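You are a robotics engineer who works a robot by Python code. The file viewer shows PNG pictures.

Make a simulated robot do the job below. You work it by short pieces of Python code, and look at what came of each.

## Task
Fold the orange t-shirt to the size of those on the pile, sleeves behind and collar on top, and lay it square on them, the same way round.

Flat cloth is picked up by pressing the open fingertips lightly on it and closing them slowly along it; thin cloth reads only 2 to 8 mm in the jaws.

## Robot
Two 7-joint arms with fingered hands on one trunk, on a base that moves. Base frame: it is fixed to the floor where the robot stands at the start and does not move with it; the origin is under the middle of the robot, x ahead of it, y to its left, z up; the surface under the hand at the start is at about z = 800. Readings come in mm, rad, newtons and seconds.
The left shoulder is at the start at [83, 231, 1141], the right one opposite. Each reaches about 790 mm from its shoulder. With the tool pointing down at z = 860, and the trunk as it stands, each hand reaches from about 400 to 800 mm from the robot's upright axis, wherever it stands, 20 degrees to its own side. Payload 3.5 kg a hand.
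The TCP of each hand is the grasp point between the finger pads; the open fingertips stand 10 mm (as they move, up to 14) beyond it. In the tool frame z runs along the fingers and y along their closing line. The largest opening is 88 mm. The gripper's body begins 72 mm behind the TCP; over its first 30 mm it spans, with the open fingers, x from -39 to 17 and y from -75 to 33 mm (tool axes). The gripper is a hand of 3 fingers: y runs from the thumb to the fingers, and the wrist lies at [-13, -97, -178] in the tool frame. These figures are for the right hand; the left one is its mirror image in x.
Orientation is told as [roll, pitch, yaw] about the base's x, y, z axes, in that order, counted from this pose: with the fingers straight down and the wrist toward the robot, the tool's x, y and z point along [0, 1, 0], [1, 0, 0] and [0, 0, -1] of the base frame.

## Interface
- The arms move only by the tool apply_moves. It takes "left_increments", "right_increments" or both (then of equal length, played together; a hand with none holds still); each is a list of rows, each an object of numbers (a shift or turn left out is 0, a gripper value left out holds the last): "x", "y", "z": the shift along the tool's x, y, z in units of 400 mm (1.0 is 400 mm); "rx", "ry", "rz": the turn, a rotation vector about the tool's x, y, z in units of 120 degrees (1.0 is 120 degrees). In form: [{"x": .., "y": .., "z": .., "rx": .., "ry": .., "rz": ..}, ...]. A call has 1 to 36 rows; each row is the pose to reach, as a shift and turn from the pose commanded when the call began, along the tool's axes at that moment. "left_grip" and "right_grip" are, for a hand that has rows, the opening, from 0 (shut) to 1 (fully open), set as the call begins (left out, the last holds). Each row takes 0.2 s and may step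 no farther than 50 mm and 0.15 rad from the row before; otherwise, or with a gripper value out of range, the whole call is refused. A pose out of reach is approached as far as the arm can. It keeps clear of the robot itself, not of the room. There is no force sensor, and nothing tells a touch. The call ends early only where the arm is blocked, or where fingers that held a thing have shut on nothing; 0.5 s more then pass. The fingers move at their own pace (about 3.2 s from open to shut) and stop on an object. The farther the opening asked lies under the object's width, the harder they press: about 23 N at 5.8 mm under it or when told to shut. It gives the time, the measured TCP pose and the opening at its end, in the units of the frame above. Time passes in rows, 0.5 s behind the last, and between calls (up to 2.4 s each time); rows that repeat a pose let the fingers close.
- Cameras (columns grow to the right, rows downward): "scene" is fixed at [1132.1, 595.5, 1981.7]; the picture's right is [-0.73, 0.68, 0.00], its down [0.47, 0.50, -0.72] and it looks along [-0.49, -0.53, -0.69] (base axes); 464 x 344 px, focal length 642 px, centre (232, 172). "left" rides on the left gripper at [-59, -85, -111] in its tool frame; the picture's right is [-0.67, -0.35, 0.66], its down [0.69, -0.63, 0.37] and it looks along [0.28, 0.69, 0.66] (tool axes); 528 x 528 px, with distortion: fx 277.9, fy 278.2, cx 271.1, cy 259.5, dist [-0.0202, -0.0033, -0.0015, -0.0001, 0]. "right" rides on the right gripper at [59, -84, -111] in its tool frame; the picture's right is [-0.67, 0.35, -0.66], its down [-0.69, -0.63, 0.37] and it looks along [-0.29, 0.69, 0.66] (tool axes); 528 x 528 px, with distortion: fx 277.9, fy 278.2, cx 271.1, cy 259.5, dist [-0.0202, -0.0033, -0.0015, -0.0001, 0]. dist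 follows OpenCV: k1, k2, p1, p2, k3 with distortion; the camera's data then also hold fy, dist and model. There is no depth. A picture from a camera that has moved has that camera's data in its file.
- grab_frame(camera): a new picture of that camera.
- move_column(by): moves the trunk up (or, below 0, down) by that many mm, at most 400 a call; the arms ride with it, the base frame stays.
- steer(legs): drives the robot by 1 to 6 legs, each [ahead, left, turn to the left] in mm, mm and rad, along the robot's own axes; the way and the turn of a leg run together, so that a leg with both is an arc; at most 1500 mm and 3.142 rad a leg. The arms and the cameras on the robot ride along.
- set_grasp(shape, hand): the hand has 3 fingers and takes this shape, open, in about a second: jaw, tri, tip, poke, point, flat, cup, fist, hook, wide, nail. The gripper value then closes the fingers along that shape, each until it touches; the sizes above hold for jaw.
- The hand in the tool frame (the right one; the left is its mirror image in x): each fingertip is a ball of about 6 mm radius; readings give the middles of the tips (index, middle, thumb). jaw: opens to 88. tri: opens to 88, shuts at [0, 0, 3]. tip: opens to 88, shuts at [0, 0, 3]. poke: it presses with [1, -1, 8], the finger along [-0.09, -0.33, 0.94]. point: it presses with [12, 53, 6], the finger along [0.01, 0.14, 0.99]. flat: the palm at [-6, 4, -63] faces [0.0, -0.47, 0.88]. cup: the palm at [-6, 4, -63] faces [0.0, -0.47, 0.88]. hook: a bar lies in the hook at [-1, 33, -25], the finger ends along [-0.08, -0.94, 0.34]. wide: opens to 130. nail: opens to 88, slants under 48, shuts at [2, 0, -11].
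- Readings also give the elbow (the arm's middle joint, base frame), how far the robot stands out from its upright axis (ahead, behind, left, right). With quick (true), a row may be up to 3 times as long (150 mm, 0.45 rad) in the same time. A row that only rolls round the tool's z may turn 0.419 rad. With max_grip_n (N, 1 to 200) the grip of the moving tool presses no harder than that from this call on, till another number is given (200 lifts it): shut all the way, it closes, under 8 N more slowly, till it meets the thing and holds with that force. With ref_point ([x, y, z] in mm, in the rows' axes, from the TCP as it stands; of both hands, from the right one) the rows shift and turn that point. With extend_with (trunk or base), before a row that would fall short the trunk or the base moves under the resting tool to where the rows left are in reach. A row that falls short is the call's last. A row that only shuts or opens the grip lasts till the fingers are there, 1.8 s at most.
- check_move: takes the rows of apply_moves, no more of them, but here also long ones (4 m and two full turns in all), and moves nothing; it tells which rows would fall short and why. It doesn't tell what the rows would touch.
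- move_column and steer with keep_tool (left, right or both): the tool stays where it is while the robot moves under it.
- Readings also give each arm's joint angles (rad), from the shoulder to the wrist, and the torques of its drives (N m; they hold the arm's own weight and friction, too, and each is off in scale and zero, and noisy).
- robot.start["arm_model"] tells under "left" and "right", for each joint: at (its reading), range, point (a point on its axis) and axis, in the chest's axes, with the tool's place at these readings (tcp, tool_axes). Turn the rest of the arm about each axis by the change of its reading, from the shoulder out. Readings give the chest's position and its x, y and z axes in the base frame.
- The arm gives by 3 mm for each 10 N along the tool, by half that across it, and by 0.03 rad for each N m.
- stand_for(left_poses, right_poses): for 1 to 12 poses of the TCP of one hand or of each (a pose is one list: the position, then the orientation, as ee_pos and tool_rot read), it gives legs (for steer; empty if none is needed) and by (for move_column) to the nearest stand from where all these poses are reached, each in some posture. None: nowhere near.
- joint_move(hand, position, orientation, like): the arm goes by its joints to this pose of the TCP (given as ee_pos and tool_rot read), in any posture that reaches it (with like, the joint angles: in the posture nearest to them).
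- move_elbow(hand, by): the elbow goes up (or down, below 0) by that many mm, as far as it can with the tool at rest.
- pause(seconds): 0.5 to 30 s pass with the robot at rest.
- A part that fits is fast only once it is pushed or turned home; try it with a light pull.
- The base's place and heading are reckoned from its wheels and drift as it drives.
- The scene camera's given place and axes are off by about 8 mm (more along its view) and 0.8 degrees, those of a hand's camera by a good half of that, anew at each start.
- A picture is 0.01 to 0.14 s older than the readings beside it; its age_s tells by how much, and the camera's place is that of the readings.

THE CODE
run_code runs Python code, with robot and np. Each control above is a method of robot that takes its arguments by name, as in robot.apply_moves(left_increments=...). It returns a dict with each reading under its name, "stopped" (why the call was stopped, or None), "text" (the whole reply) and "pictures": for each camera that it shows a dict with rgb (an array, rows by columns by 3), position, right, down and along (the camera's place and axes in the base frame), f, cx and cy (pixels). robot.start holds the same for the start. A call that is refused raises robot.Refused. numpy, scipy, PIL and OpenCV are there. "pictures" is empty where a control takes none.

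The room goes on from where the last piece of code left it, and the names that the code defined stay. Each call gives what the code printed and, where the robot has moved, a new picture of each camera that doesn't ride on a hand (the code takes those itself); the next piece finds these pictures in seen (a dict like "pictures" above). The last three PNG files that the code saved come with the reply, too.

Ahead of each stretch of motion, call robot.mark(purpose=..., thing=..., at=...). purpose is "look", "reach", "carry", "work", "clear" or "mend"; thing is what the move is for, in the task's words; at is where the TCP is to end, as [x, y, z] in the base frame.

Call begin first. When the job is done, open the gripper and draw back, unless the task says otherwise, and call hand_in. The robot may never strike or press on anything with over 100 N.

Request:
begin()

```text
The code runs in /workdir/runs/start0.
time: 0.0
left_ee_pos: [429.0, 30.4, 1101.8]
left_tool_rot: [0.0, -0.002, 0.0]
left_finger_gap: 87.7
left_shape: jaw
left_fingertips: [[-4.7, 49.3, 1.4], [9.5, 50.4, 3.3], [-0.3, -50.1, 0.9]]
left_joint angles: [2.149, 0.916, -1.319, 2.112, 2.061, -1.895, 2.288]
left_joint torques: [8.34, 2.83, 6.25, -2.41, -0.45, -0.21, -0.05]
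left_elbow: [327.0, 332.0, 1288.0]
right_ee_pos: [349.7, -360.2, 1052.6]
right_tool_rot: [0.002, 0.0, 0.0]
right_finger_gap: 87.6
right_shape: jaw
right_fingertips: [[5.2, 48.6, 1.7], [-9.2, 50.0, 3.1], [0.2, -49.6, 0.6]]
right_joint angles: [0.899, 2.564, -0.74, 2.48, 2.086, -0.646, 0.724]
right_joint torques: [1.63, 5.51, 3.08, -3.25, -0.03, 0.31, 0.02]
right_elbow: [-13.0, -434.0, 1332.0]
trunk travel left (down, up): [-199.0, 256.0]
robot x, y, heading: [-2.9, 0.9, 0.002]
stands out: [490.0, 230.0, 390.0, 510.0]
chest position: [24.7, -1.1, 1120.5]
chest axes: [[0.9846, 0.0002, -0.1746], [0.0, 1.0, 0.0009], [0.1746, -0.0009, 0.9846]]
at 0 s; pictures: scene
```

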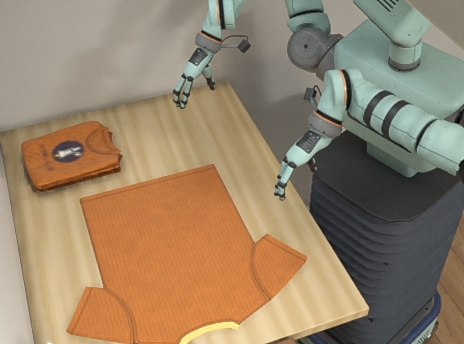

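```python
from PIL import Image
import cv2, json
print(robot.start.keys())
print(robot.start['text'])
print(robot.start['arm_model'])
P={}
for c in ['scene','left','right']:
    r=robot.grab_frame(camera=c)
    p=r['pictures'][c]; P[c]=p
    print(c,{k:v for k,v in p.items() if k!='rgb'})
    im=Image.fromarray(p['rgb'])
    s=3 if c=='scene' else 2
    im.resize((im.width*s,im.height*s),Image.LANCZOS).save(f'{c}0.png')
```

```text
dict_keys(['stopped', 'text', 'time', 'left_ee_pos', 'left_tool_rot', 'left_finger_gap', 'left_shape', 'left_fingertips', 'left_joint angles', 'left_joint torques', 'left_elbow', 'right_ee_pos', 'right_tool_rot', 'right_finger_gap', 'right_shape', 'right_fingertips', 'right_joint angles', 'right_joint torques', 'right_elbow', 'trunk travel left (down, up)', 'robot x, y, heading', 'stands out', 'chest position', 'chest axes', 'pictures', 'arm_model'])
time: 0.0
left_ee_pos: [429.0, 30.4, 1101.8]
left_tool_rot: [0.0, -0.002, 0.0]
left_finger_gap: 87.7
left_shape: jaw
left_fingertips: [[-4.7, 49.3, 1.4], [9.5, 50.4, 3.3], [-0.3, -50.1, 0.9]]
left_joint angles: [2.149, 0.916, -1.319, 2.112, 2.061, -1.895, 2.288]
left_joint torques: [8.34, 2.83, 6.25, -2.41, -0.45, -0.21, -0.05]
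left_elbow: [327.0, 332.0, 1288.0]
right_ee_pos: [349.7, -360.2, 1052.6]
right_tool_rot: [0.002, 0.0, 0.0]
right_finger_gap: 87.6
right_shape: jaw
right_fingertips: [[5.2, 48.6, 1.7], [-9.2, 50.0, 3.1], [0.2, -49.6, 0.6]]
right_joint angles: [0.899, 2.564, -0.74, 2.48, 2.086, -0.646, 0.724]
right_joint torques: [1.63, 5.51, 3.08, -3.25, -0.03, 0.31, 0.02]
right_elbow: [-13.0, -434.0, 1332.0]
trunk travel left (down, up): [-199.0, 256.0]
robot x, y, heading: [-2.9, 0.9, 0.002]
stands out: [490.0, 230.0, 390.0, 510.0]
chest position: [24.7, -1.1, 1120.5]
chest axes: [[0.9846, 0.0002, -0.1746], [0.0, 1.0, 0.0009], [0.1746, -0.0009, 0.9846]]
{'left': {'at': [2.14937, 0.91577, -1.32017, 2.11255, 2.06123, -1.89473, 2.28848], 'range': [[-1.15192, 2.96706], [-0.40143, 2.56563], [-2.56563, 2.56563], [0.03491, 2.51327], [-2.86234, 2.86234], [-2.86234, 2.86234], [-3.00197, 3.00197]], 'point': [[37.3, 174.1, 0.7], [53.9, 232.4, 30.1], [115.5, 270.3, 84.2], [268.9, 332.7, 217.7], [284.6, 238.7, 228.4], [271.5, 45.5, 211.5], [311.9, 45.4, 174.2]], 'axis': [[0.0005, -0.9556, -0.2946], [-0.5487, -0.2466, 0.7988], [-0.6822, -0.4203, -0.5983], [0.6514, 0.0223, -0.7584], [0.0672, 0.994, 0.0869], [-0.8094, 0.5702, -0.1405], [-0.7345, 0.0018, 0.6786]], 'slides': [False, False, False, False, False, False, False], 'tcp': [398.5, 32.4, 53.8], 'tool_axes': [[0.0011, 1.0, -0.0015], [0.984, -0.0008, 0.1782], [0.1782, -0.0016, -0.984]]}, 'right': {'at': [0.89972, 2.56476, -0.73932, 2.48029, 2.0848, -0.64595, 0.72466], 'range': [[-1.15192, 2.96706], [-0.40143, 2.56563], [-2.56563, 2.56563], [0.03491, 2.51327], [-2.86234, 2.86234], [-2.86234, 2.86234], [-3.00197, 3.00197]], 'point': [[37.2, -172.0, 1.0], [52.8, -237.1, 8.3], [7.4, -292.8, 63.1], [-73.6, -432.4, 201.8], [22.0, -425.3, 198.3], [202.3,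 -370.9, 150.0], [242.6, -370.9, 112.7]], 'axis': [[-0.0008, -0.9551, 0.2964], [-0.6201, -0.232, -0.7494], [-0.5024, -0.6162, 0.6065], [-0.0273, 0.7124, 0.7012], [0.9273, 0.2801, -0.2485], [0.757, -0.6484, 0.081], [0.7334, -0.0001, -0.6798]], 'slides': [False, False, False, False, False, False, False], 'tcp': [329.1, -358.2, -7.9], 'tool_axes': [[0.0, 1.0, -0.0001], [0.9843, 0.0, 0.1767], [0.1767, -0.0001, -0.9843]]}}
scene {'position': array([1132.1,  595.5, 1981.7]), 'right': array([-0.7313,  0.6821,  0.    ]), 'down': array([ 0.4708,  0.5048, -0.7236]), 'along': array([-0.4935, -0.5291, -0.6902]), 'f': 641.9, 'cx': 232.0, 'cy': 172.0, 'age_s': 0.054}
left {'position': array([ 344.9,  -27.9, 1214.2]), 'right': array([-0.3486, -0.669 , -0.6566]), 'down': array([-0.6288,  0.6864, -0.3655]), 'along': array([ 0.6951,  0.2854, -0.6598]), 'f': 277.9, 'cx': 271.1, 'cy': 259.5, 'fy': 278.2, 'dist': array([-0.0202, -0.0033, -0.0015, -0.0001,  0.    ]), 'model': 'radial', 'age_s': 0.045}
right {'position': array([ 264.9, -301.3, 1163.8]), 'right': array([ 0.3492, -0.6716,  0.6534]), 'down': array([-0.6298, -0.6846, -0.367 ]), 'along': array([ 0.6939, -0.2833, -0.6621]), 'f': 277.9, 'cx': 271.1, 'cy': 259.5, 'fy': 278.2, 'dist': array([-0.0202, -0.0033, -0.0015, -0.0001,  0.    ]), 'model': 'radial', 'age_s': 0.036}
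at 0 s; pictures: scene0.png, left0.png, right0.png
```

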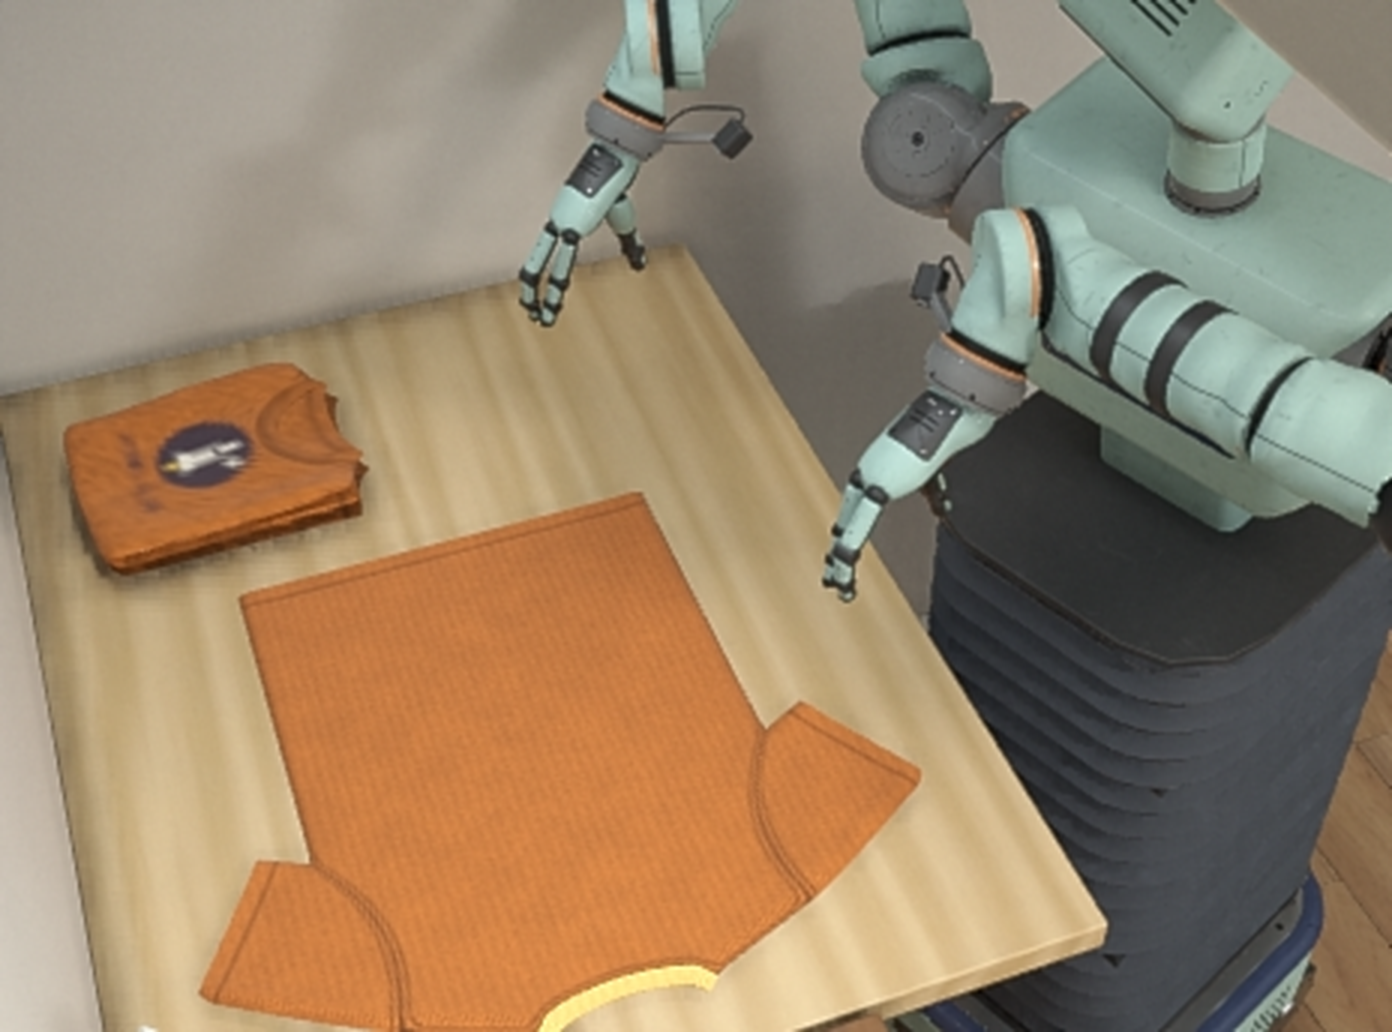

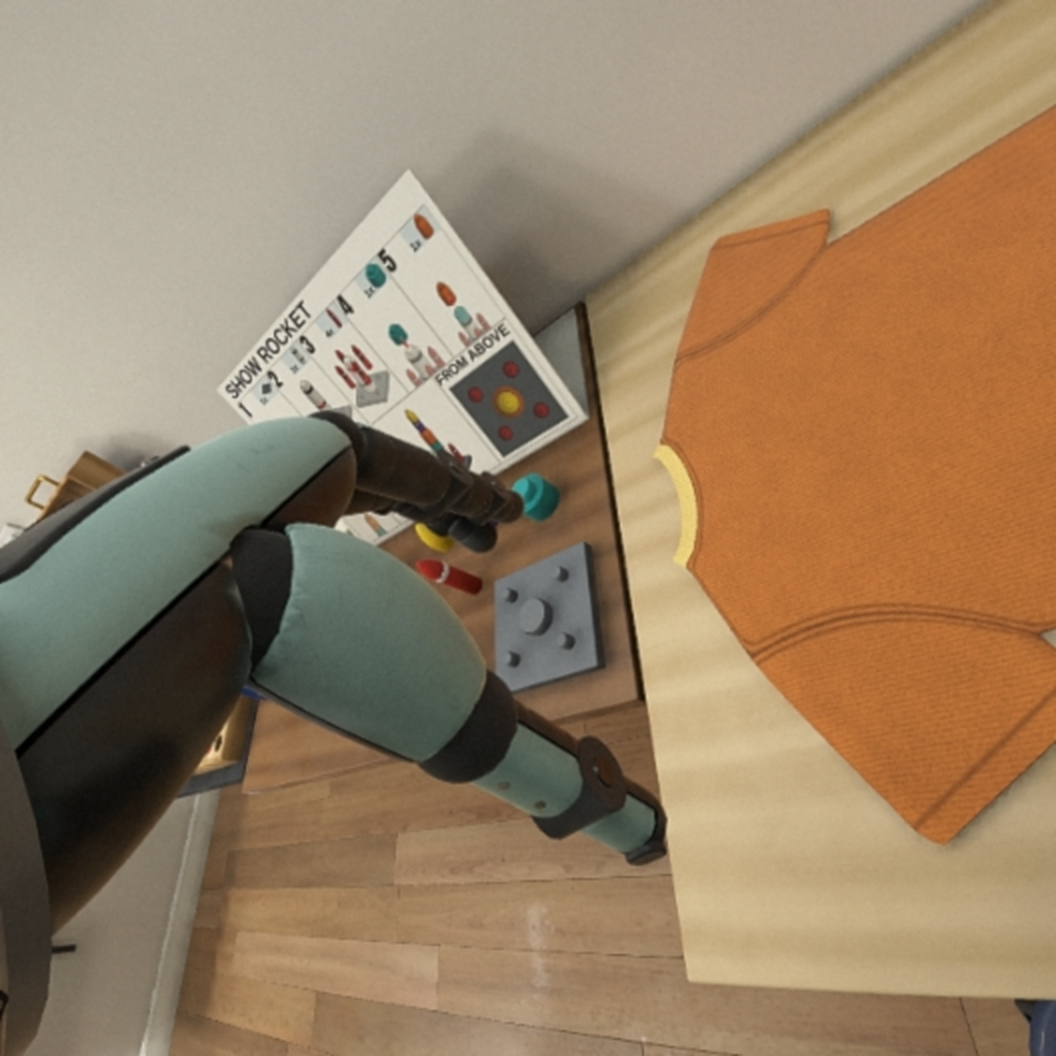

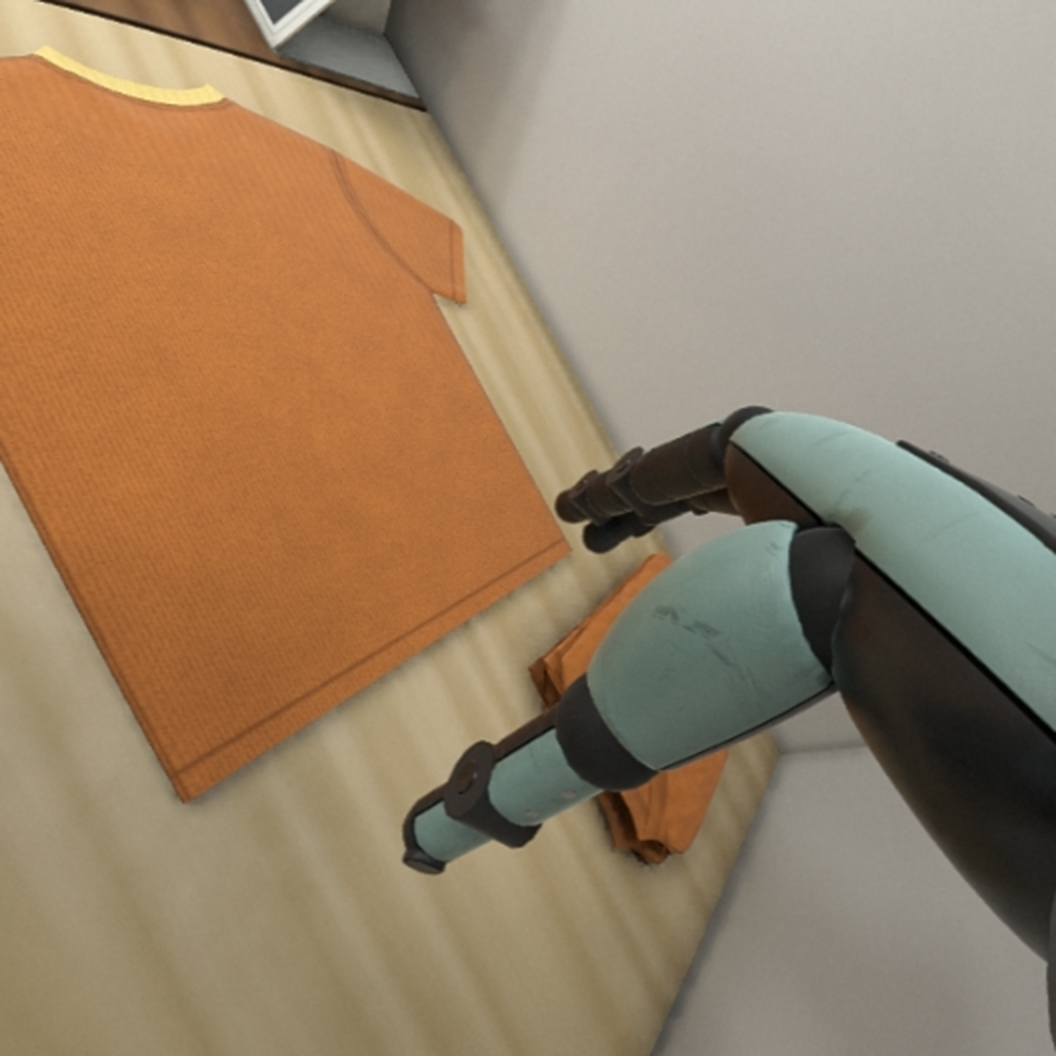

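```python
from PIL import ImageDraw
from scipy.spatial.transform import Rotation as Rot
def proj(p,X):
    X=np.asarray(X,float); d=X-np.asarray(p['position'])
    x=d@np.asarray(p['right']); y=d@np.asarray(p['down']); z=d@np.asarray(p['along'])
    z=np.where(z<1,np.nan,z)
    x=x/z;y=y/z
    if 'dist' in p:
        k1,k2,p1,p2,k3=p['dist']; r2=x*x+y*y; g=1+k1*r2+k2*r2*r2+k3*r2**3
        x,y=x*g+2*p1*x*y+p2*(r2+2*x*x), y*g+p1*(r2+2*y*y)+2*p2*x*y
        x=np.where(r2>3,np.nan,x)
    return np.stack([p['cx']+p['f']*x,p['cy']+p.get('fy',p['f'])*y],-1)
def ray(p,u,v):
    if 'dist' in p:
        K=np.array([[p['f'],0,p['cx']],[0,p['fy'],p['cy']],[0,0,1]])
        x,y=cv2.undistortPoints(np.array([[[u,v]]],float),K,np.array(p['dist'],float))[0,0]
    else: x,y=(u-p['cx'])/p['f'],(v-p['cy'])/p['f']
    d=x*np.asarray(p['right'])+y*np.asarray(p['down'])+np.asarray(p['along'])
    return np.asarray(p['position'],float),d/np.linalg.norm(d)
def hit(p,u,v,z=800):
    o,d=ray(p,u,v); return o+d*(z-o[2])/d[2]
def tri(obs):
    A=np.zeros((3,3));b=np.zeros(3);rs=[]
    for p,u,v in obs:
        o,d=ray(p,u,v);M=np.eye(3)-np.outer(d,d);A+=M;b+=M@o;rs.append((o,M))
    X=np.linalg.solve(A,b); return X,[round(float(np.linalg.norm(M@(X-o))),1) for o,M in rs]
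def ortho(p,name,z=800,xr=(150,1100),yr=(-800,450),s=1.0,grid=50,pts=None):
    # top view: x up, y left
    H=int((xr[1]-xr[0])*s);W=int((yr[1]-yr[0])*s)
    xs=xr[1]-np.arange(H)/s; ys=yr[1]-np.arange(W)/s
    X=np.stack(np.broadcast_arrays(xs[:,None],ys[None,:],z),-1)
    uv=np.nan_to_num(proj(p,X),nan=-10).astype(np.float32)
    im=cv2.remap(p['rgb'],uv[...,0],uv[...,1],cv2.INTER_CUBIC)
    raw=im.copy()
    if name:
        im=Image.fromarray(im);d=ImageDraw.Draw(im,'RGBA')
        if grid:
            for x in range(int(np.ceil(xr[0]/grid))*grid,xr[1]+1,grid):
                d.line([(0,(xr[1]-x)*s),(W,(xr[1]-x)*s)],fill=(0,0,255,50));d.text((2,(xr[1]-x)*s),str(x),fill=(0,255,255,255))
            for y in range(int(np.ceil(yr[0]/grid))*grid,yr[1]+1,grid):
                d.line([((yr[1]-y)*s,0),((yr[1]-y)*s,H)],fill=(0,0,255,50));d.text(((yr[1]-y)*s+1,2),str(y),fill=(0,255,255,255))
        for q in (pts or []):
            a,b=(yr[1]-q[1])*s,(xr[1]-q[0])*s; d.ellipse([a-3,b-3,a+3,b+3],outline=(0,255,0,255))
        im.save(name)
    return raw
for c in P: ortho(P[c],f'o_{c}.png')
```

```text
at 0 s; pictures: o_scene.png, o_left.png, o_right.png
```

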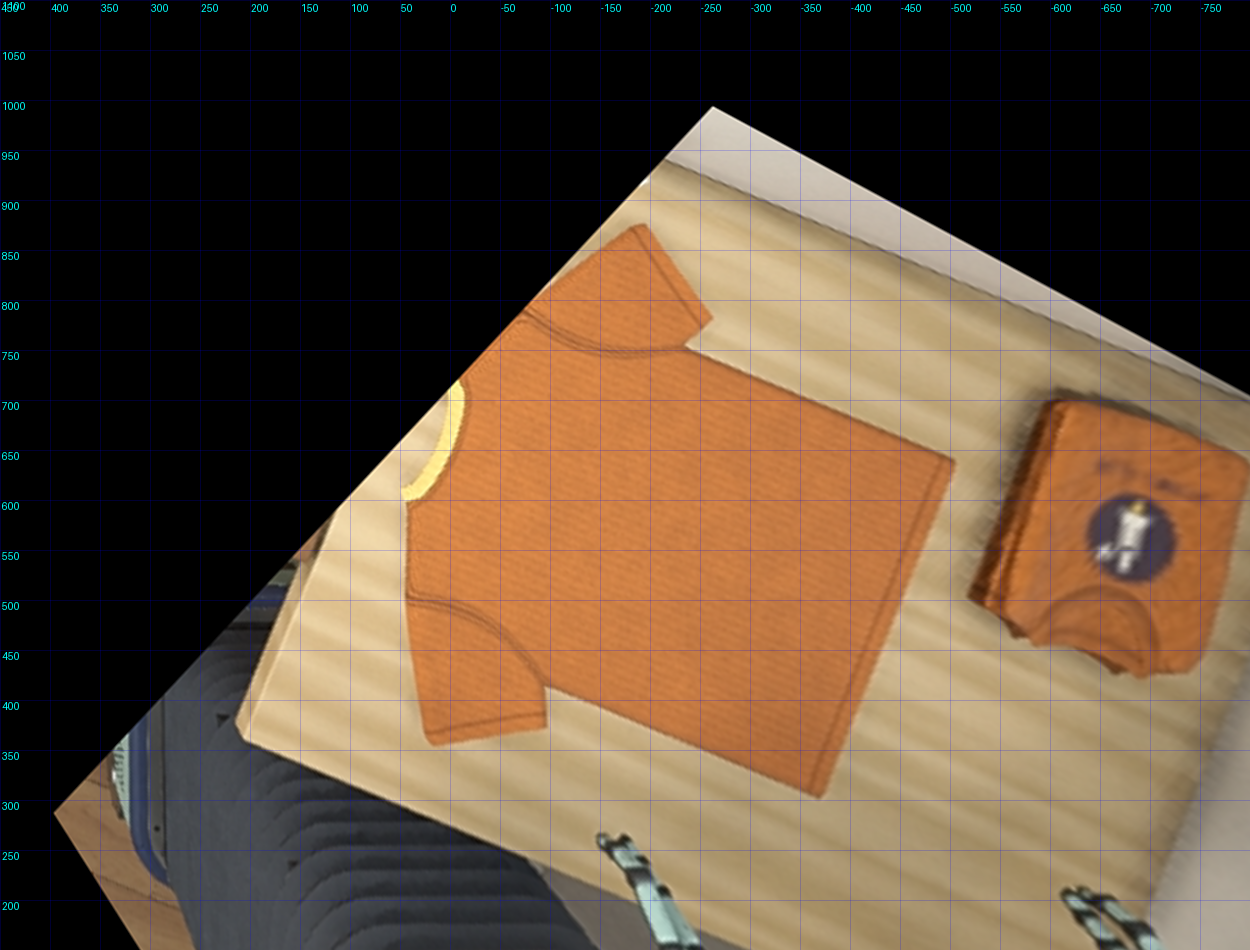

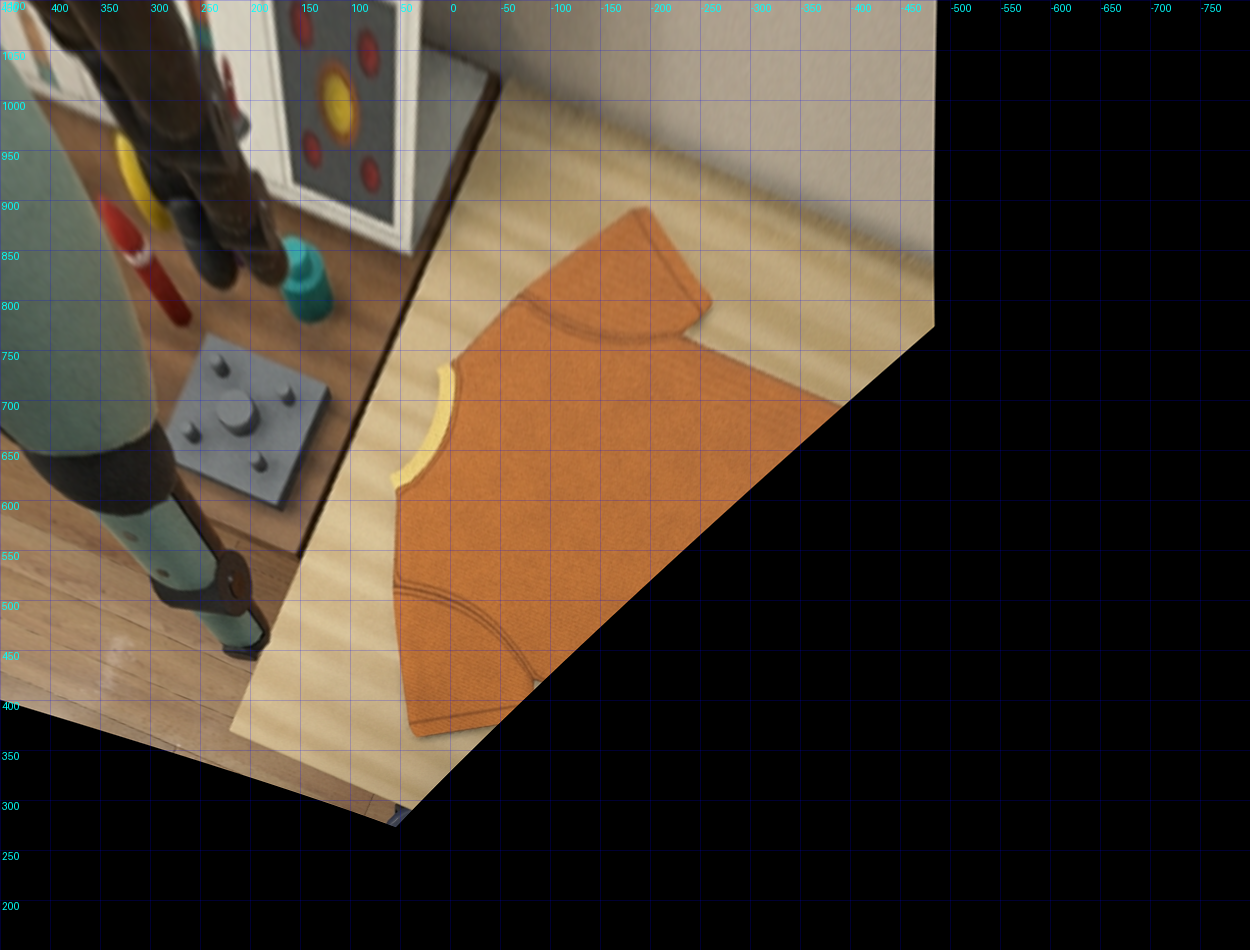

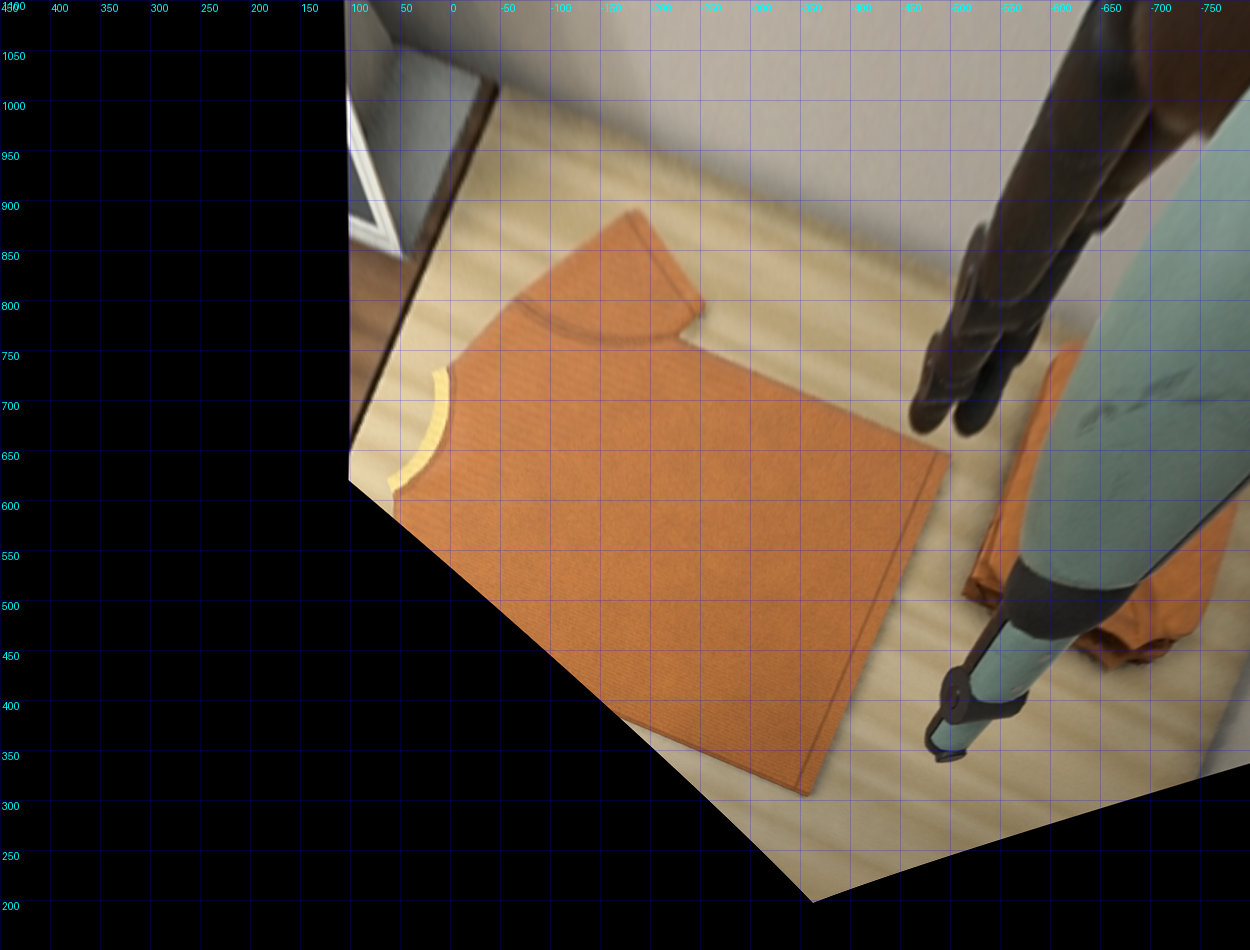

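```python
def crop(p,name,box,s):
    im=Image.fromarray(p['rgb']).crop(box); im=im.resize((im.width*s,im.height*s),Image.BICUBIC); im.save(name)
crop(P['scene'],'c1.png',(10,105,140,205),9)
crop(P['right'],'c2.png',(240,255,400,445),6)
# column top plate
for z in [750,800,850,900,950]:
    print(z,[hit(P['scene'],u/3,v/3,z)[:2].round().tolist() for u,v in [(1030,395),(950,470),(940,520),(1110,645),(1170,662),(1240,658),(1370,540)]])
print('base',[hit(P['scene'],u/3,v/3,z)[:2].round().tolist() for z in (150,250) for u,v in [(1320,900),(1310,960),(1200,1030)]])
th=np.radians(-22.7)
def T2B(u,v,z=None):
    x=u*np.cos(th)-v*np.sin(th); y=u*np.sin(th)+v*np.cos(th)
    return np.array([x,y]) if z is None else np.array([x,y,z])
def B2T(X):
    X=np.asarray(X,float); o=X.copy()
    o[...,0]=X[...,0]*np.cos(th)+X[...,1]*np.sin(th); o[...,1]=-X[...,0]*np.sin(th)+X[...,1]*np.cos(th); return o
for nm,L,R in [('fold1',(420,-190),(340,160)),]:
    pass
def pose(u,v,z,yaw=0,pitch=0): return list(T2B(u,v,z))+[0,pitch,th+yaw]
for nm,l,r in [('near',[pose(350,150,810)],[pose(435,-190,810)]),('far',[pose(870,150,810)],[pose(770,-190,810)]),('pile',[pose(690,-300,860),pose(850,-300,1080)],[pose(690,-460,860),pose(850,-460,1080)])]:
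    r_=robot.stand_for(left_poses=l,right_poses=r); print(nm,r_['text'] if r_ else r_)
```

```text
750 [[-110.0, -250.0], [32.0, -230.0], [90.0, -191.0], [100.0, 14.0], [78.0, 62.0], [30.0, 100.0], [-178.0, 95.0]]
800 [[-59.0, -216.0], [76.0, -197.0], [132.0, -159.0], [142.0, 38.0], [121.0, 83.0], [75.0, 120.0], [-125.0, 115.0]]
850 [[-9.0, -181.0], [121.0, -163.0], [175.0, -127.0], [183.0, 61.0], [163.0, 105.0], [119.0, 140.0], [-71.0, 136.0]]
900 [[42.0, -147.0], [166.0, -130.0], [217.0, -95.0], [225.0, 85.0], [206.0, 127.0], [164.0, 160.0], [-18.0, 156.0]]
950 [[92.0, -113.0], [210.0, -96.0], [259.0, -63.0], [267.0, 109.0], [249.0, 148.0], [209.0, 180.0], [35.0, 176.0]]
base [[-265.0, 140.0], [-189.0, 178.0], [-28.0, 148.0], [-189.0, 165.0], [-117.0, 201.0], [36.0, 172.0]]
near legs: []
by: 0.0
far legs: [[150.0, -75.0, 0.0], [0.0, 0.0, -0.524]]
by: -100.0
pile legs: None
by: None
at 0 s; pictures: scene, c1.png, c2.png
```

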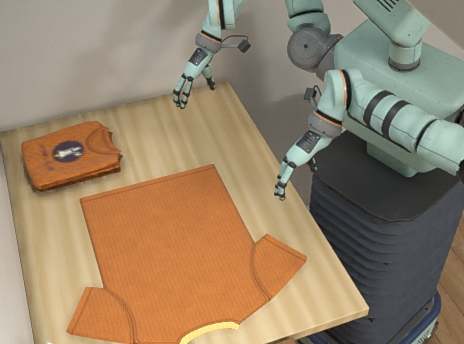

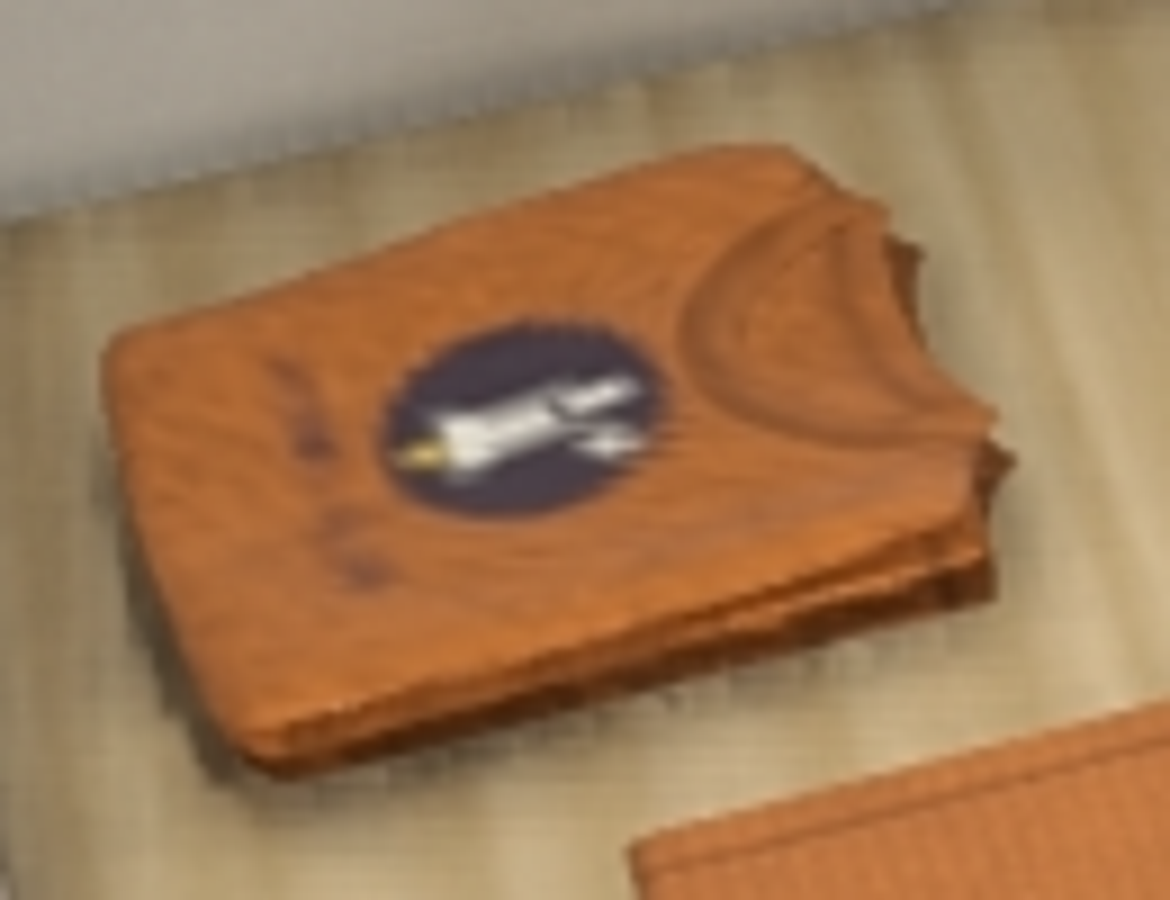

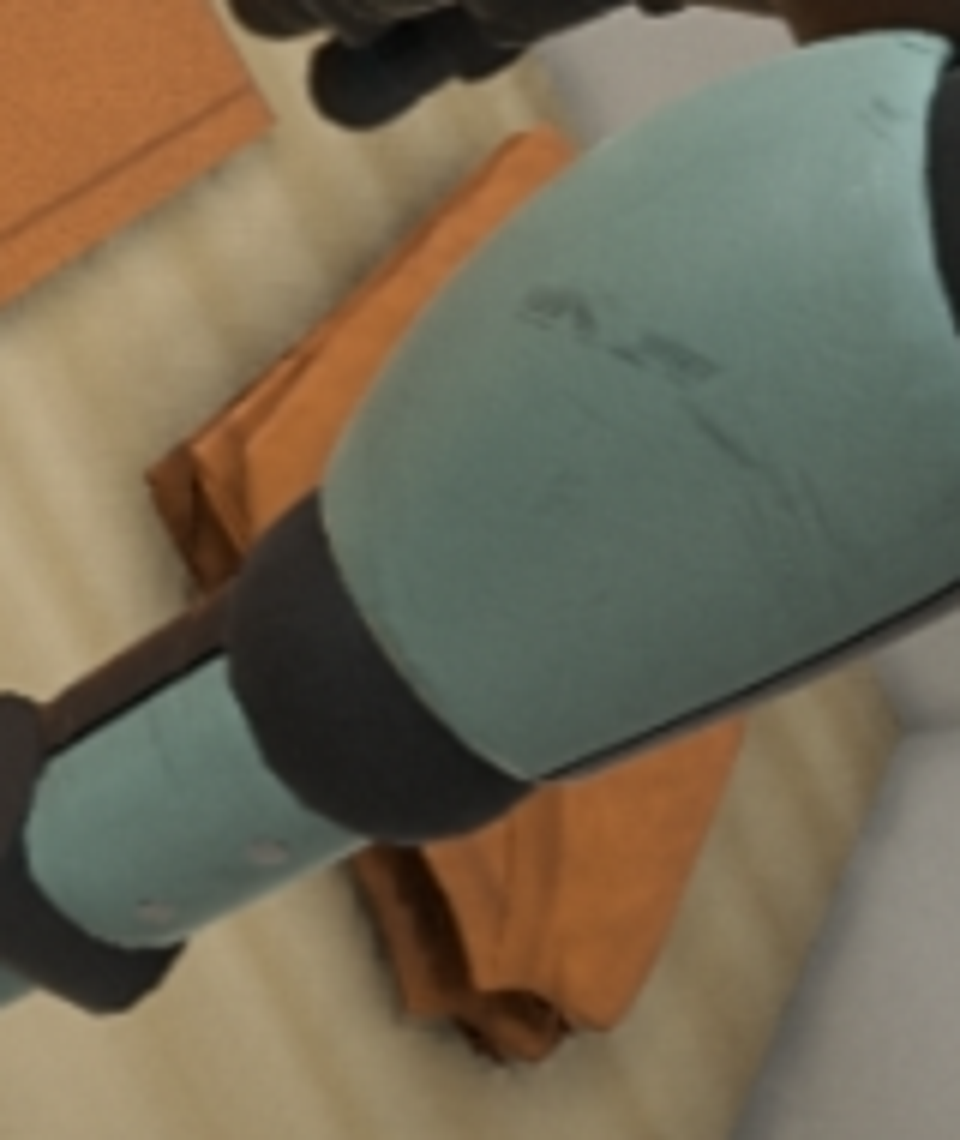

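```python
from scipy.optimize import least_squares
obs={'hemN':{'scene':(641,492),'right':(184,803)},'hemF':{'scene':(240,597),'right':(571,549)},
'pitN':{'scene':(767,729),'left':(1041,633)},'slN':{'scene':(922,775),'left':(944,845)},'shN':{'scene':(812,897),'left':(755,660)},
'colN':{'scene':(713,990),'left':(675,563),'right':(47,46)},'pitF':{'scene':(310,862),'left':(829,245),'right':(434,294)},
'slF2':{'scene':(258,861),'left':(829,209),'right':(466,303)},'slF':{'scene':(199,994),'left':(716,239),'right':(462,226)},
'tab':{'scene':(1107,922),'left':(688,980)},'shF':{'left':(676,360),'right':(335,150)},'colF':{'left':(654,456),'right':(213,85)},'slN2':{'scene':(801,701)}}
SC={'scene':3,'left':2,'right':2}
R0=np.array([[0,1,0],[1,0,0],[0,0,-1]],float).T
def RofRPY(r): return Rot.from_euler('xyz',r).as_matrix()@R0
def adj(p,d):
    q=dict(p); A=np.stack([p['right'],p['down'],p['along']],1).astype(float)
    U,_,Vt=np.linalg.svd(A);A=U@Vt
    q['position']=np.asarray(p['position'])+A@d[:3]; A=A@Rot.from_rotvec(d[3:]).as_matrix()
    q['right'],q['down'],q['along']=A.T; return q
names=list(obs)
st=robot.start
def tipw(s,h,i): return np.array(s[h+'_ee_pos'])+RofRPY(s[h+'_tool_rot'])@np.array(s[h+'_fingertips'][i])
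print([ (h,i,(proj(P['scene'],tipw(st,h,i))*3).round()) for h in ('left','right') for i in range(3)])
print([ (h,i,(proj(P[h],tipw(st,h,i))*2).round()) for h in ('left','right') for i in range(3)])
def res(x):
    cams={c:adj(P[c],x[6*i:6*i+6]) for i,c in enumerate(SC)}; zt=x[18]; out=[]
    for k,n in enumerate(names):
        X=np.array([x[19+2*k],x[20+2*k],zt+(0 if n=='tab' else 3)])
        for c,uv in obs[n].items(): out+=list((proj(cams[c],X)-((np.array(uv)+.5)/SC[c]-.5))/0.7)
    out+=list(x[0:3]/[6,6,10])+list(x[3:6]/0.01)
    for i in (1,2): out+=list(x[6*i:6*i+3]/3)+list(x[6*i+3:6*i+6]/0.006)
    out.append((zt-800)/10)
    return np.array(out)
x0=np.zeros(19+2*len(names));x0[18]=800
for k,n in enumerate(names):
    c,uv=list(obs[n].items())[-1]; x0[19+2*k:21+2*k]=hit(P[c],uv[0]/SC[c],uv[1]/SC[c])[:2]
sol=least_squares(res,x0); print(sol.cost, sol.x[:19].round(4))
CAL={c:sol.x[6*i:6*i+6] for i,c in enumerate(SC)}
for k,n in enumerate(names): print(n,sol.x[19+2*k:21+2*k].round(),B2T(sol.x[19+2*k:21+2*k]).round())
im=Image.fromarray(P['scene']['rgb']).resize((464*3,344*3),Image.BICUBIC);d=ImageDraw.Draw(im)
for h in ('left','right'):
    for i in range(3):
        a,b=(proj(adj(P['scene'],CAL['scene']),tipw(st,h,i))+.5)*3; d.ellipse([a-9,b-9,a+9,b+9],outline=(255,0,0))
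im.crop((450,150,1050,650)).resize((1200,1000)).save('c1.png')
```

```text
[('left', 0, array([836., 582.])), ('left', 1, array([851., 597.])), ('left', 2, array([945., 512.])), ('right', 0, array([553., 322.])), ('right', 1, array([540., 316.])), ('right', 2, array([642., 267.]))]
[('left', 0, array([519., 502.])), ('left', 1, array([494., 531.])), ('left', 2, array([656., 806.])), ('right', 0, array([569., 501.])), ('right', 1, array([596., 530.])), ('right', 2, array([440., 802.]))]
7.5194767323730325 [-1.243900e+00  5.565000e-01 -2.836400e+00 -5.000000e-04  5.200000e-03
  9.400000e-03  1.545500e+00  3.731000e-01  9.477000e-01 -3.600000e-03
  1.900000e-03 -1.000000e-03  3.535000e-01 -6.125000e-01 -1.172600e+00
  2.000000e-04 -4.500000e-03 -1.800000e-03  8.052074e+02]
hemN [ 302. -355.] [ 415. -211.]
hemF [ 636. -493.] [ 777. -210.]
pitN [417. -84.] [417.  84.]
slN [361.  32.] [321. 169.]
shN [505.  53.] [445. 244.]
colN [612.  58.] [542. 289.]
pitF [ 752. -228.] [782.  80.]
slF2 [ 782. -255.] [820.  67.]
slF [ 877. -188.] [881. 165.]
tab [367. 215.] [256. 341.]
shF [791. -68.] [756. 242.]
colF [719.  11.] [659. 288.]
slN2 [376. -85.] [380.  67.]
at 0 s; pictures: c1.png
```

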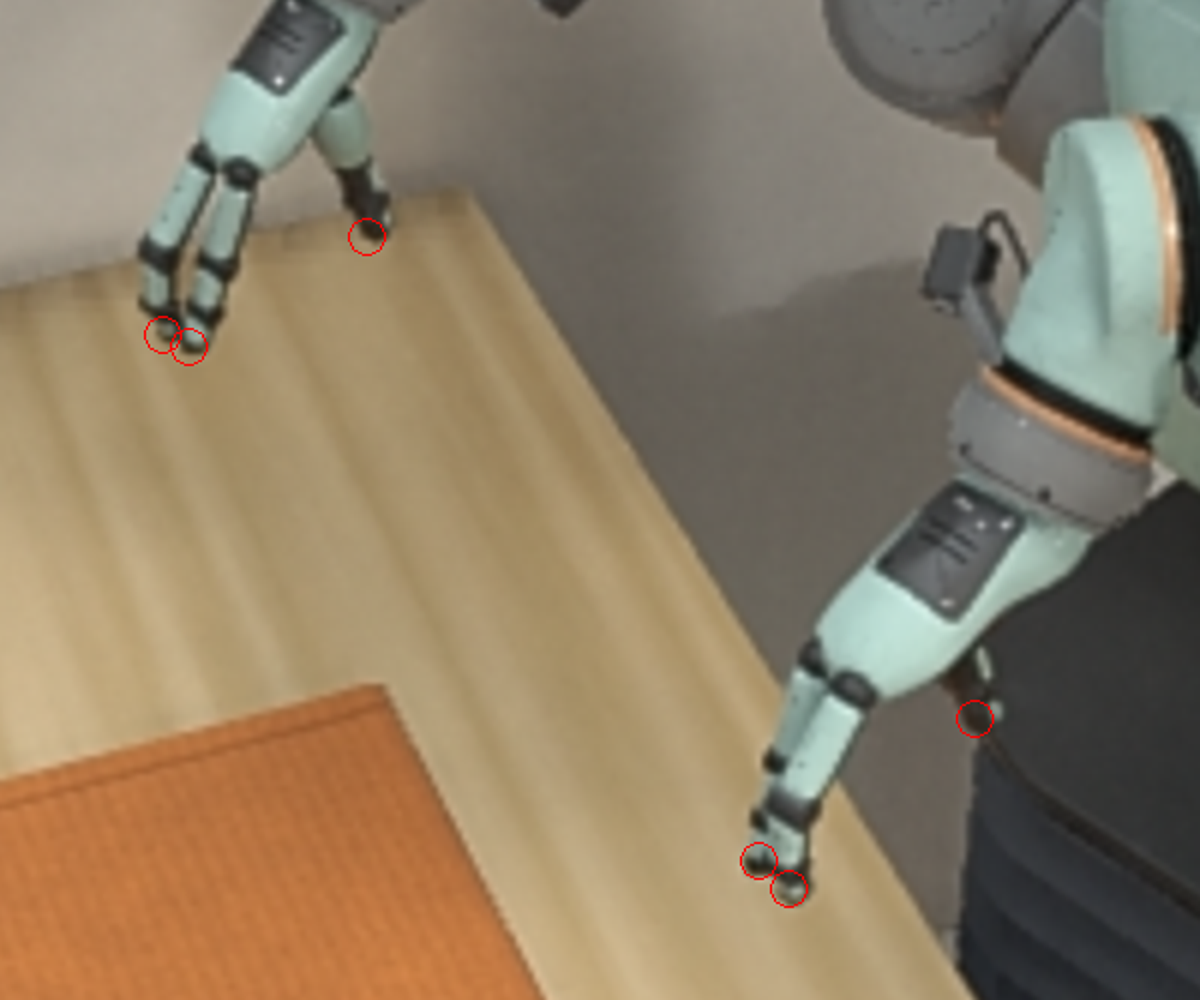

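```python
def cal(p,c): return adj(p,CAL[c])
def orthoT(p,name,z=805,ur=(230,980),vr=(-600,400),s=1.2,grid=50,pts=None,lines=None):
    H=int((ur[1]-ur[0])*s);W=int((vr[1]-vr[0])*s)
    us=ur[1]-np.arange(H)/s; vs=vr[1]-np.arange(W)/s
    U,V=np.broadcast_arrays(us[:,None],vs[None,:])
    X=np.stack([U*np.cos(th)-V*np.sin(th),U*np.sin(th)+V*np.cos(th),np.full(U.shape,float(z))],-1)
    uv=np.nan_to_num(proj(p,X),nan=-10).astype(np.float32)
    raw=cv2.remap(p['rgb'],uv[...,0],uv[...,1],cv2.INTER_CUBIC)
    im=Image.fromarray(raw);d=ImageDraw.Draw(im,'RGBA')
    if grid:
        for x in range(int(np.ceil(ur[0]/grid))*grid,ur[1]+1,grid):
            d.line([(0,(ur[1]-x)*s),(W,(ur[1]-x)*s)],fill=(0,0,255,45));d.text((2,(ur[1]-x)*s),str(x),fill=(0,255,255,255))
        for y in range(int(np.ceil(vr[0]/grid))*grid,vr[1]+1,grid):
            d.line([((vr[1]-y)*s,0),((vr[1]-y)*s,H)],fill=(0,0,255,45));d.text(((vr[1]-y)*s+1,2),str(y),fill=(0,255,255,255))
    for q in (pts or []):
        a,b=(vr[1]-q[1])*s,(ur[1]-q[0])*s; d.ellipse([a-3,b-3,a+3,b+3],outline=(0,255,0,255))
    for L in (lines or []):
        d.line([((vr[1]-q[1])*s,(ur[1]-q[0])*s) for q in L],fill=(0,255,0,200))
    if name: im.save(name)
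    return im
S=cal(P['scene'],'scene');Rr=cal(P['right'],'right');Ll=cal(P['left'],'left')
def cs(a,b): return (10+(a+.5)/9-.5,105+(b+.5)/9-.5)
def cr(a,b): return (240+(a+.5)/6-.5,255+(b+.5)/6-.5)
for nm,a,b in [('bottom left shoulder',(992,598),(150,482)),('top left shoulder',(965,510),(245,430)),('mid',(985,555),(195,445)),('top right shoulder',(785,148),(605,1028)),('top right collar',(885,208),(480,990)),('low right collar',(920,250),(410,1015)),('far left',(255,745),(525,132))]:
    X,e=tri([(S,*cs(*a)),(Rr,*cr(*b))]); print(nm,B2T(X).round(),e)
orthoT(S,'o1.png')
a=orthoT(S,None,z=845,ur=(600,960),vr=(-560,-220),s=2,grid=20);b=orthoT(Rr,None,z=845,ur=(600,960),vr=(-560,-220),s=2,grid=20)
Image.fromarray(np.hstack([np.array(a),np.array(b)])).save('o2.png')
```

```text
bottom left shoulder [ 658. -276.  807.] [0.0, 0.0]
top left shoulder [ 662. -271.  847.] [0.6, 0.6]
mid [ 658. -270.  829.] [0.0, 0.0]
top right shoulder [ 674. -462.  842.] [0.8, 0.8]
top right collar [ 650. -431.  833.] [0.5, 0.5]
low right collar [ 642. -431.  813.] [0.3, 0.3]
far left [ 869. -262.  832.] [1.6, 1.6]
at 0 s; pictures: o1.png, o2.png
```

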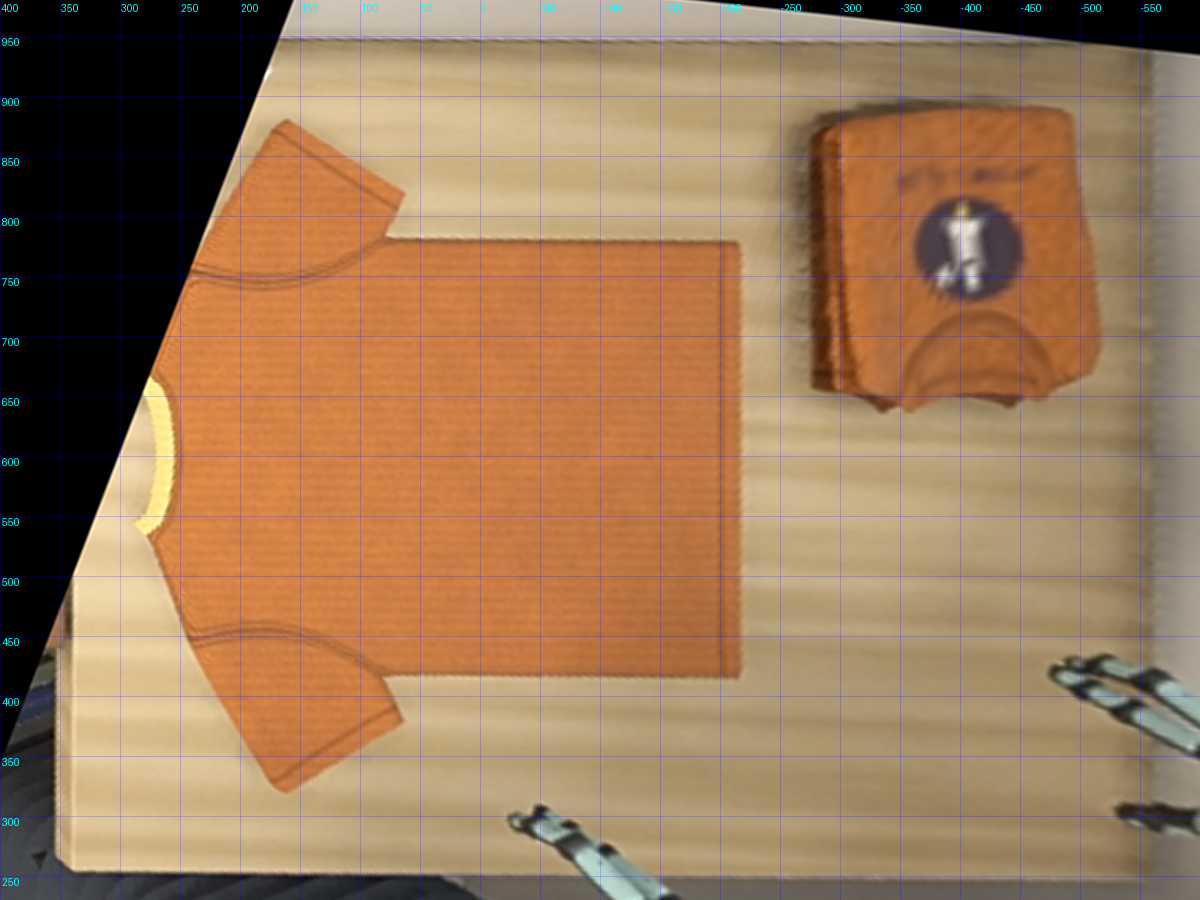

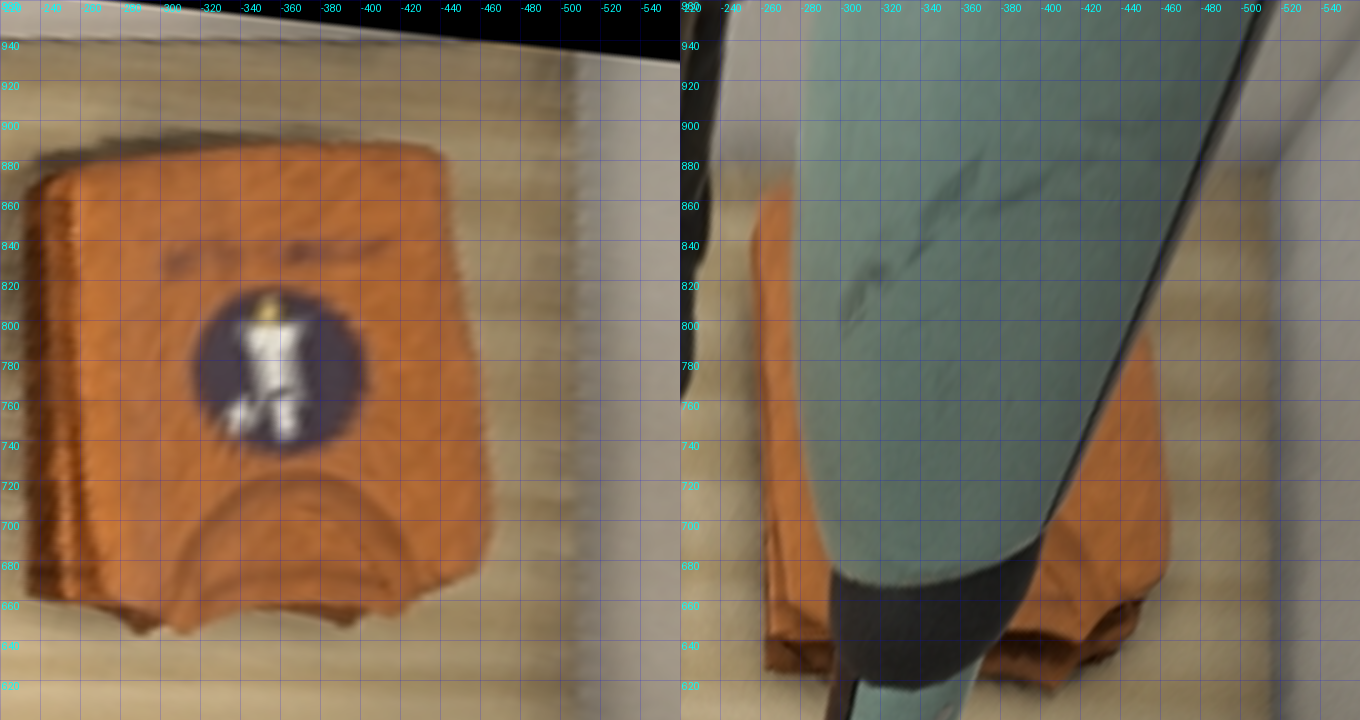

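```python
AM=robot.start['arm_model']
def fk(h,q,full=False):
    m=AM[h];R=np.eye(3);t=np.zeros(3);pts=[]
    for i in range(7):
        a=np.array(m['axis'][i]);a/=np.linalg.norm(a);p=np.array(m['point'][i])
        pts.append(R@p+t)
        Ri=Rot.from_rotvec(a*(q[i]-m['at'][i])).as_matrix()
        t=t+R@(p-Ri@p);R=R@Ri
    X=R@np.array(m['tcp'])+t;Rt=R@np.array(m['tool_axes']).T
    return (X,Rt,np.array(pts)) if full else (X,Rt)
def chest(s): return np.array(s['chest position']),np.array(s['chest axes']).T
c0,C0=chest(st)
for h in ('left','right'):
    X,Rt,pts=fk(h,st[h+'_joint angles'],True)
    print(h,c0+C0@X,(c0+pts@C0.T).round())
def state():
    return robot.grab_frame(camera='scene')
def rowto(s,h,X,R):
    p=np.array(s[h+'_ee_pos']);Rc=RofRPY(s[h+'_tool_rot'])
    d=Rc.T@(np.array(X)-p)/400; rv=Rot.from_matrix(Rc.T@R).as_rotvec()/np.radians(120)
    return dict(x=d[0],y=d[1],z=d[2],rx=rv[0],ry=rv[1],rz=rv[2])
s=state()
for x in (740,780,820,860,900):
    r=robot.check_move(left_increments=[rowto(s,'left',[x,200,815],RofRPY([0,0,0]))]); print(x,r['text'])
print({k:v for k,v in r.items() if k!='pictures'})
```

```text
left [ 426.62599428   31.25849025 1104.29544498] [[  62.  173. 1115.]
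 [  83.  231. 1141.]
 [ 153.  269. 1183.]
 [ 327.  332. 1288.]
 [ 345.  238. 1296.]
 [ 329.   44. 1282.]
 [ 362.   44. 1238.]]
right [ 347.24155944 -359.20069152 1054.5323983 ] [[  62. -173. 1115.]
 [  78. -238. 1119.]
 [  43. -294. 1181.]
 [ -12. -434. 1332.]
 [  81. -427. 1311.]
 [ 250. -372. 1232.]
 [ 283. -372. 1188.]]
Traceback (most recent call last):
  File "code6", line 25, in <module>
    r=robot.check_move(left_increments=[rowto(s,'left',[x,200,815],RofRPY([0,0,0]))]); print(x,r['text'])
                                        ~~~~~^^^^^^^^^^^^^^^^^^^^^^^^^^^^^^^^^^^^^^
  File "code6", line 20, in rowto
    p=np.array(s[h+'_ee_pos']);Rc=RofRPY(s[h+'_tool_rot'])
               ~^^^^^^^^^^^^^
KeyError: 'left_ee_pos'
at 0 s; pictures: none, as the robot has not moved
```

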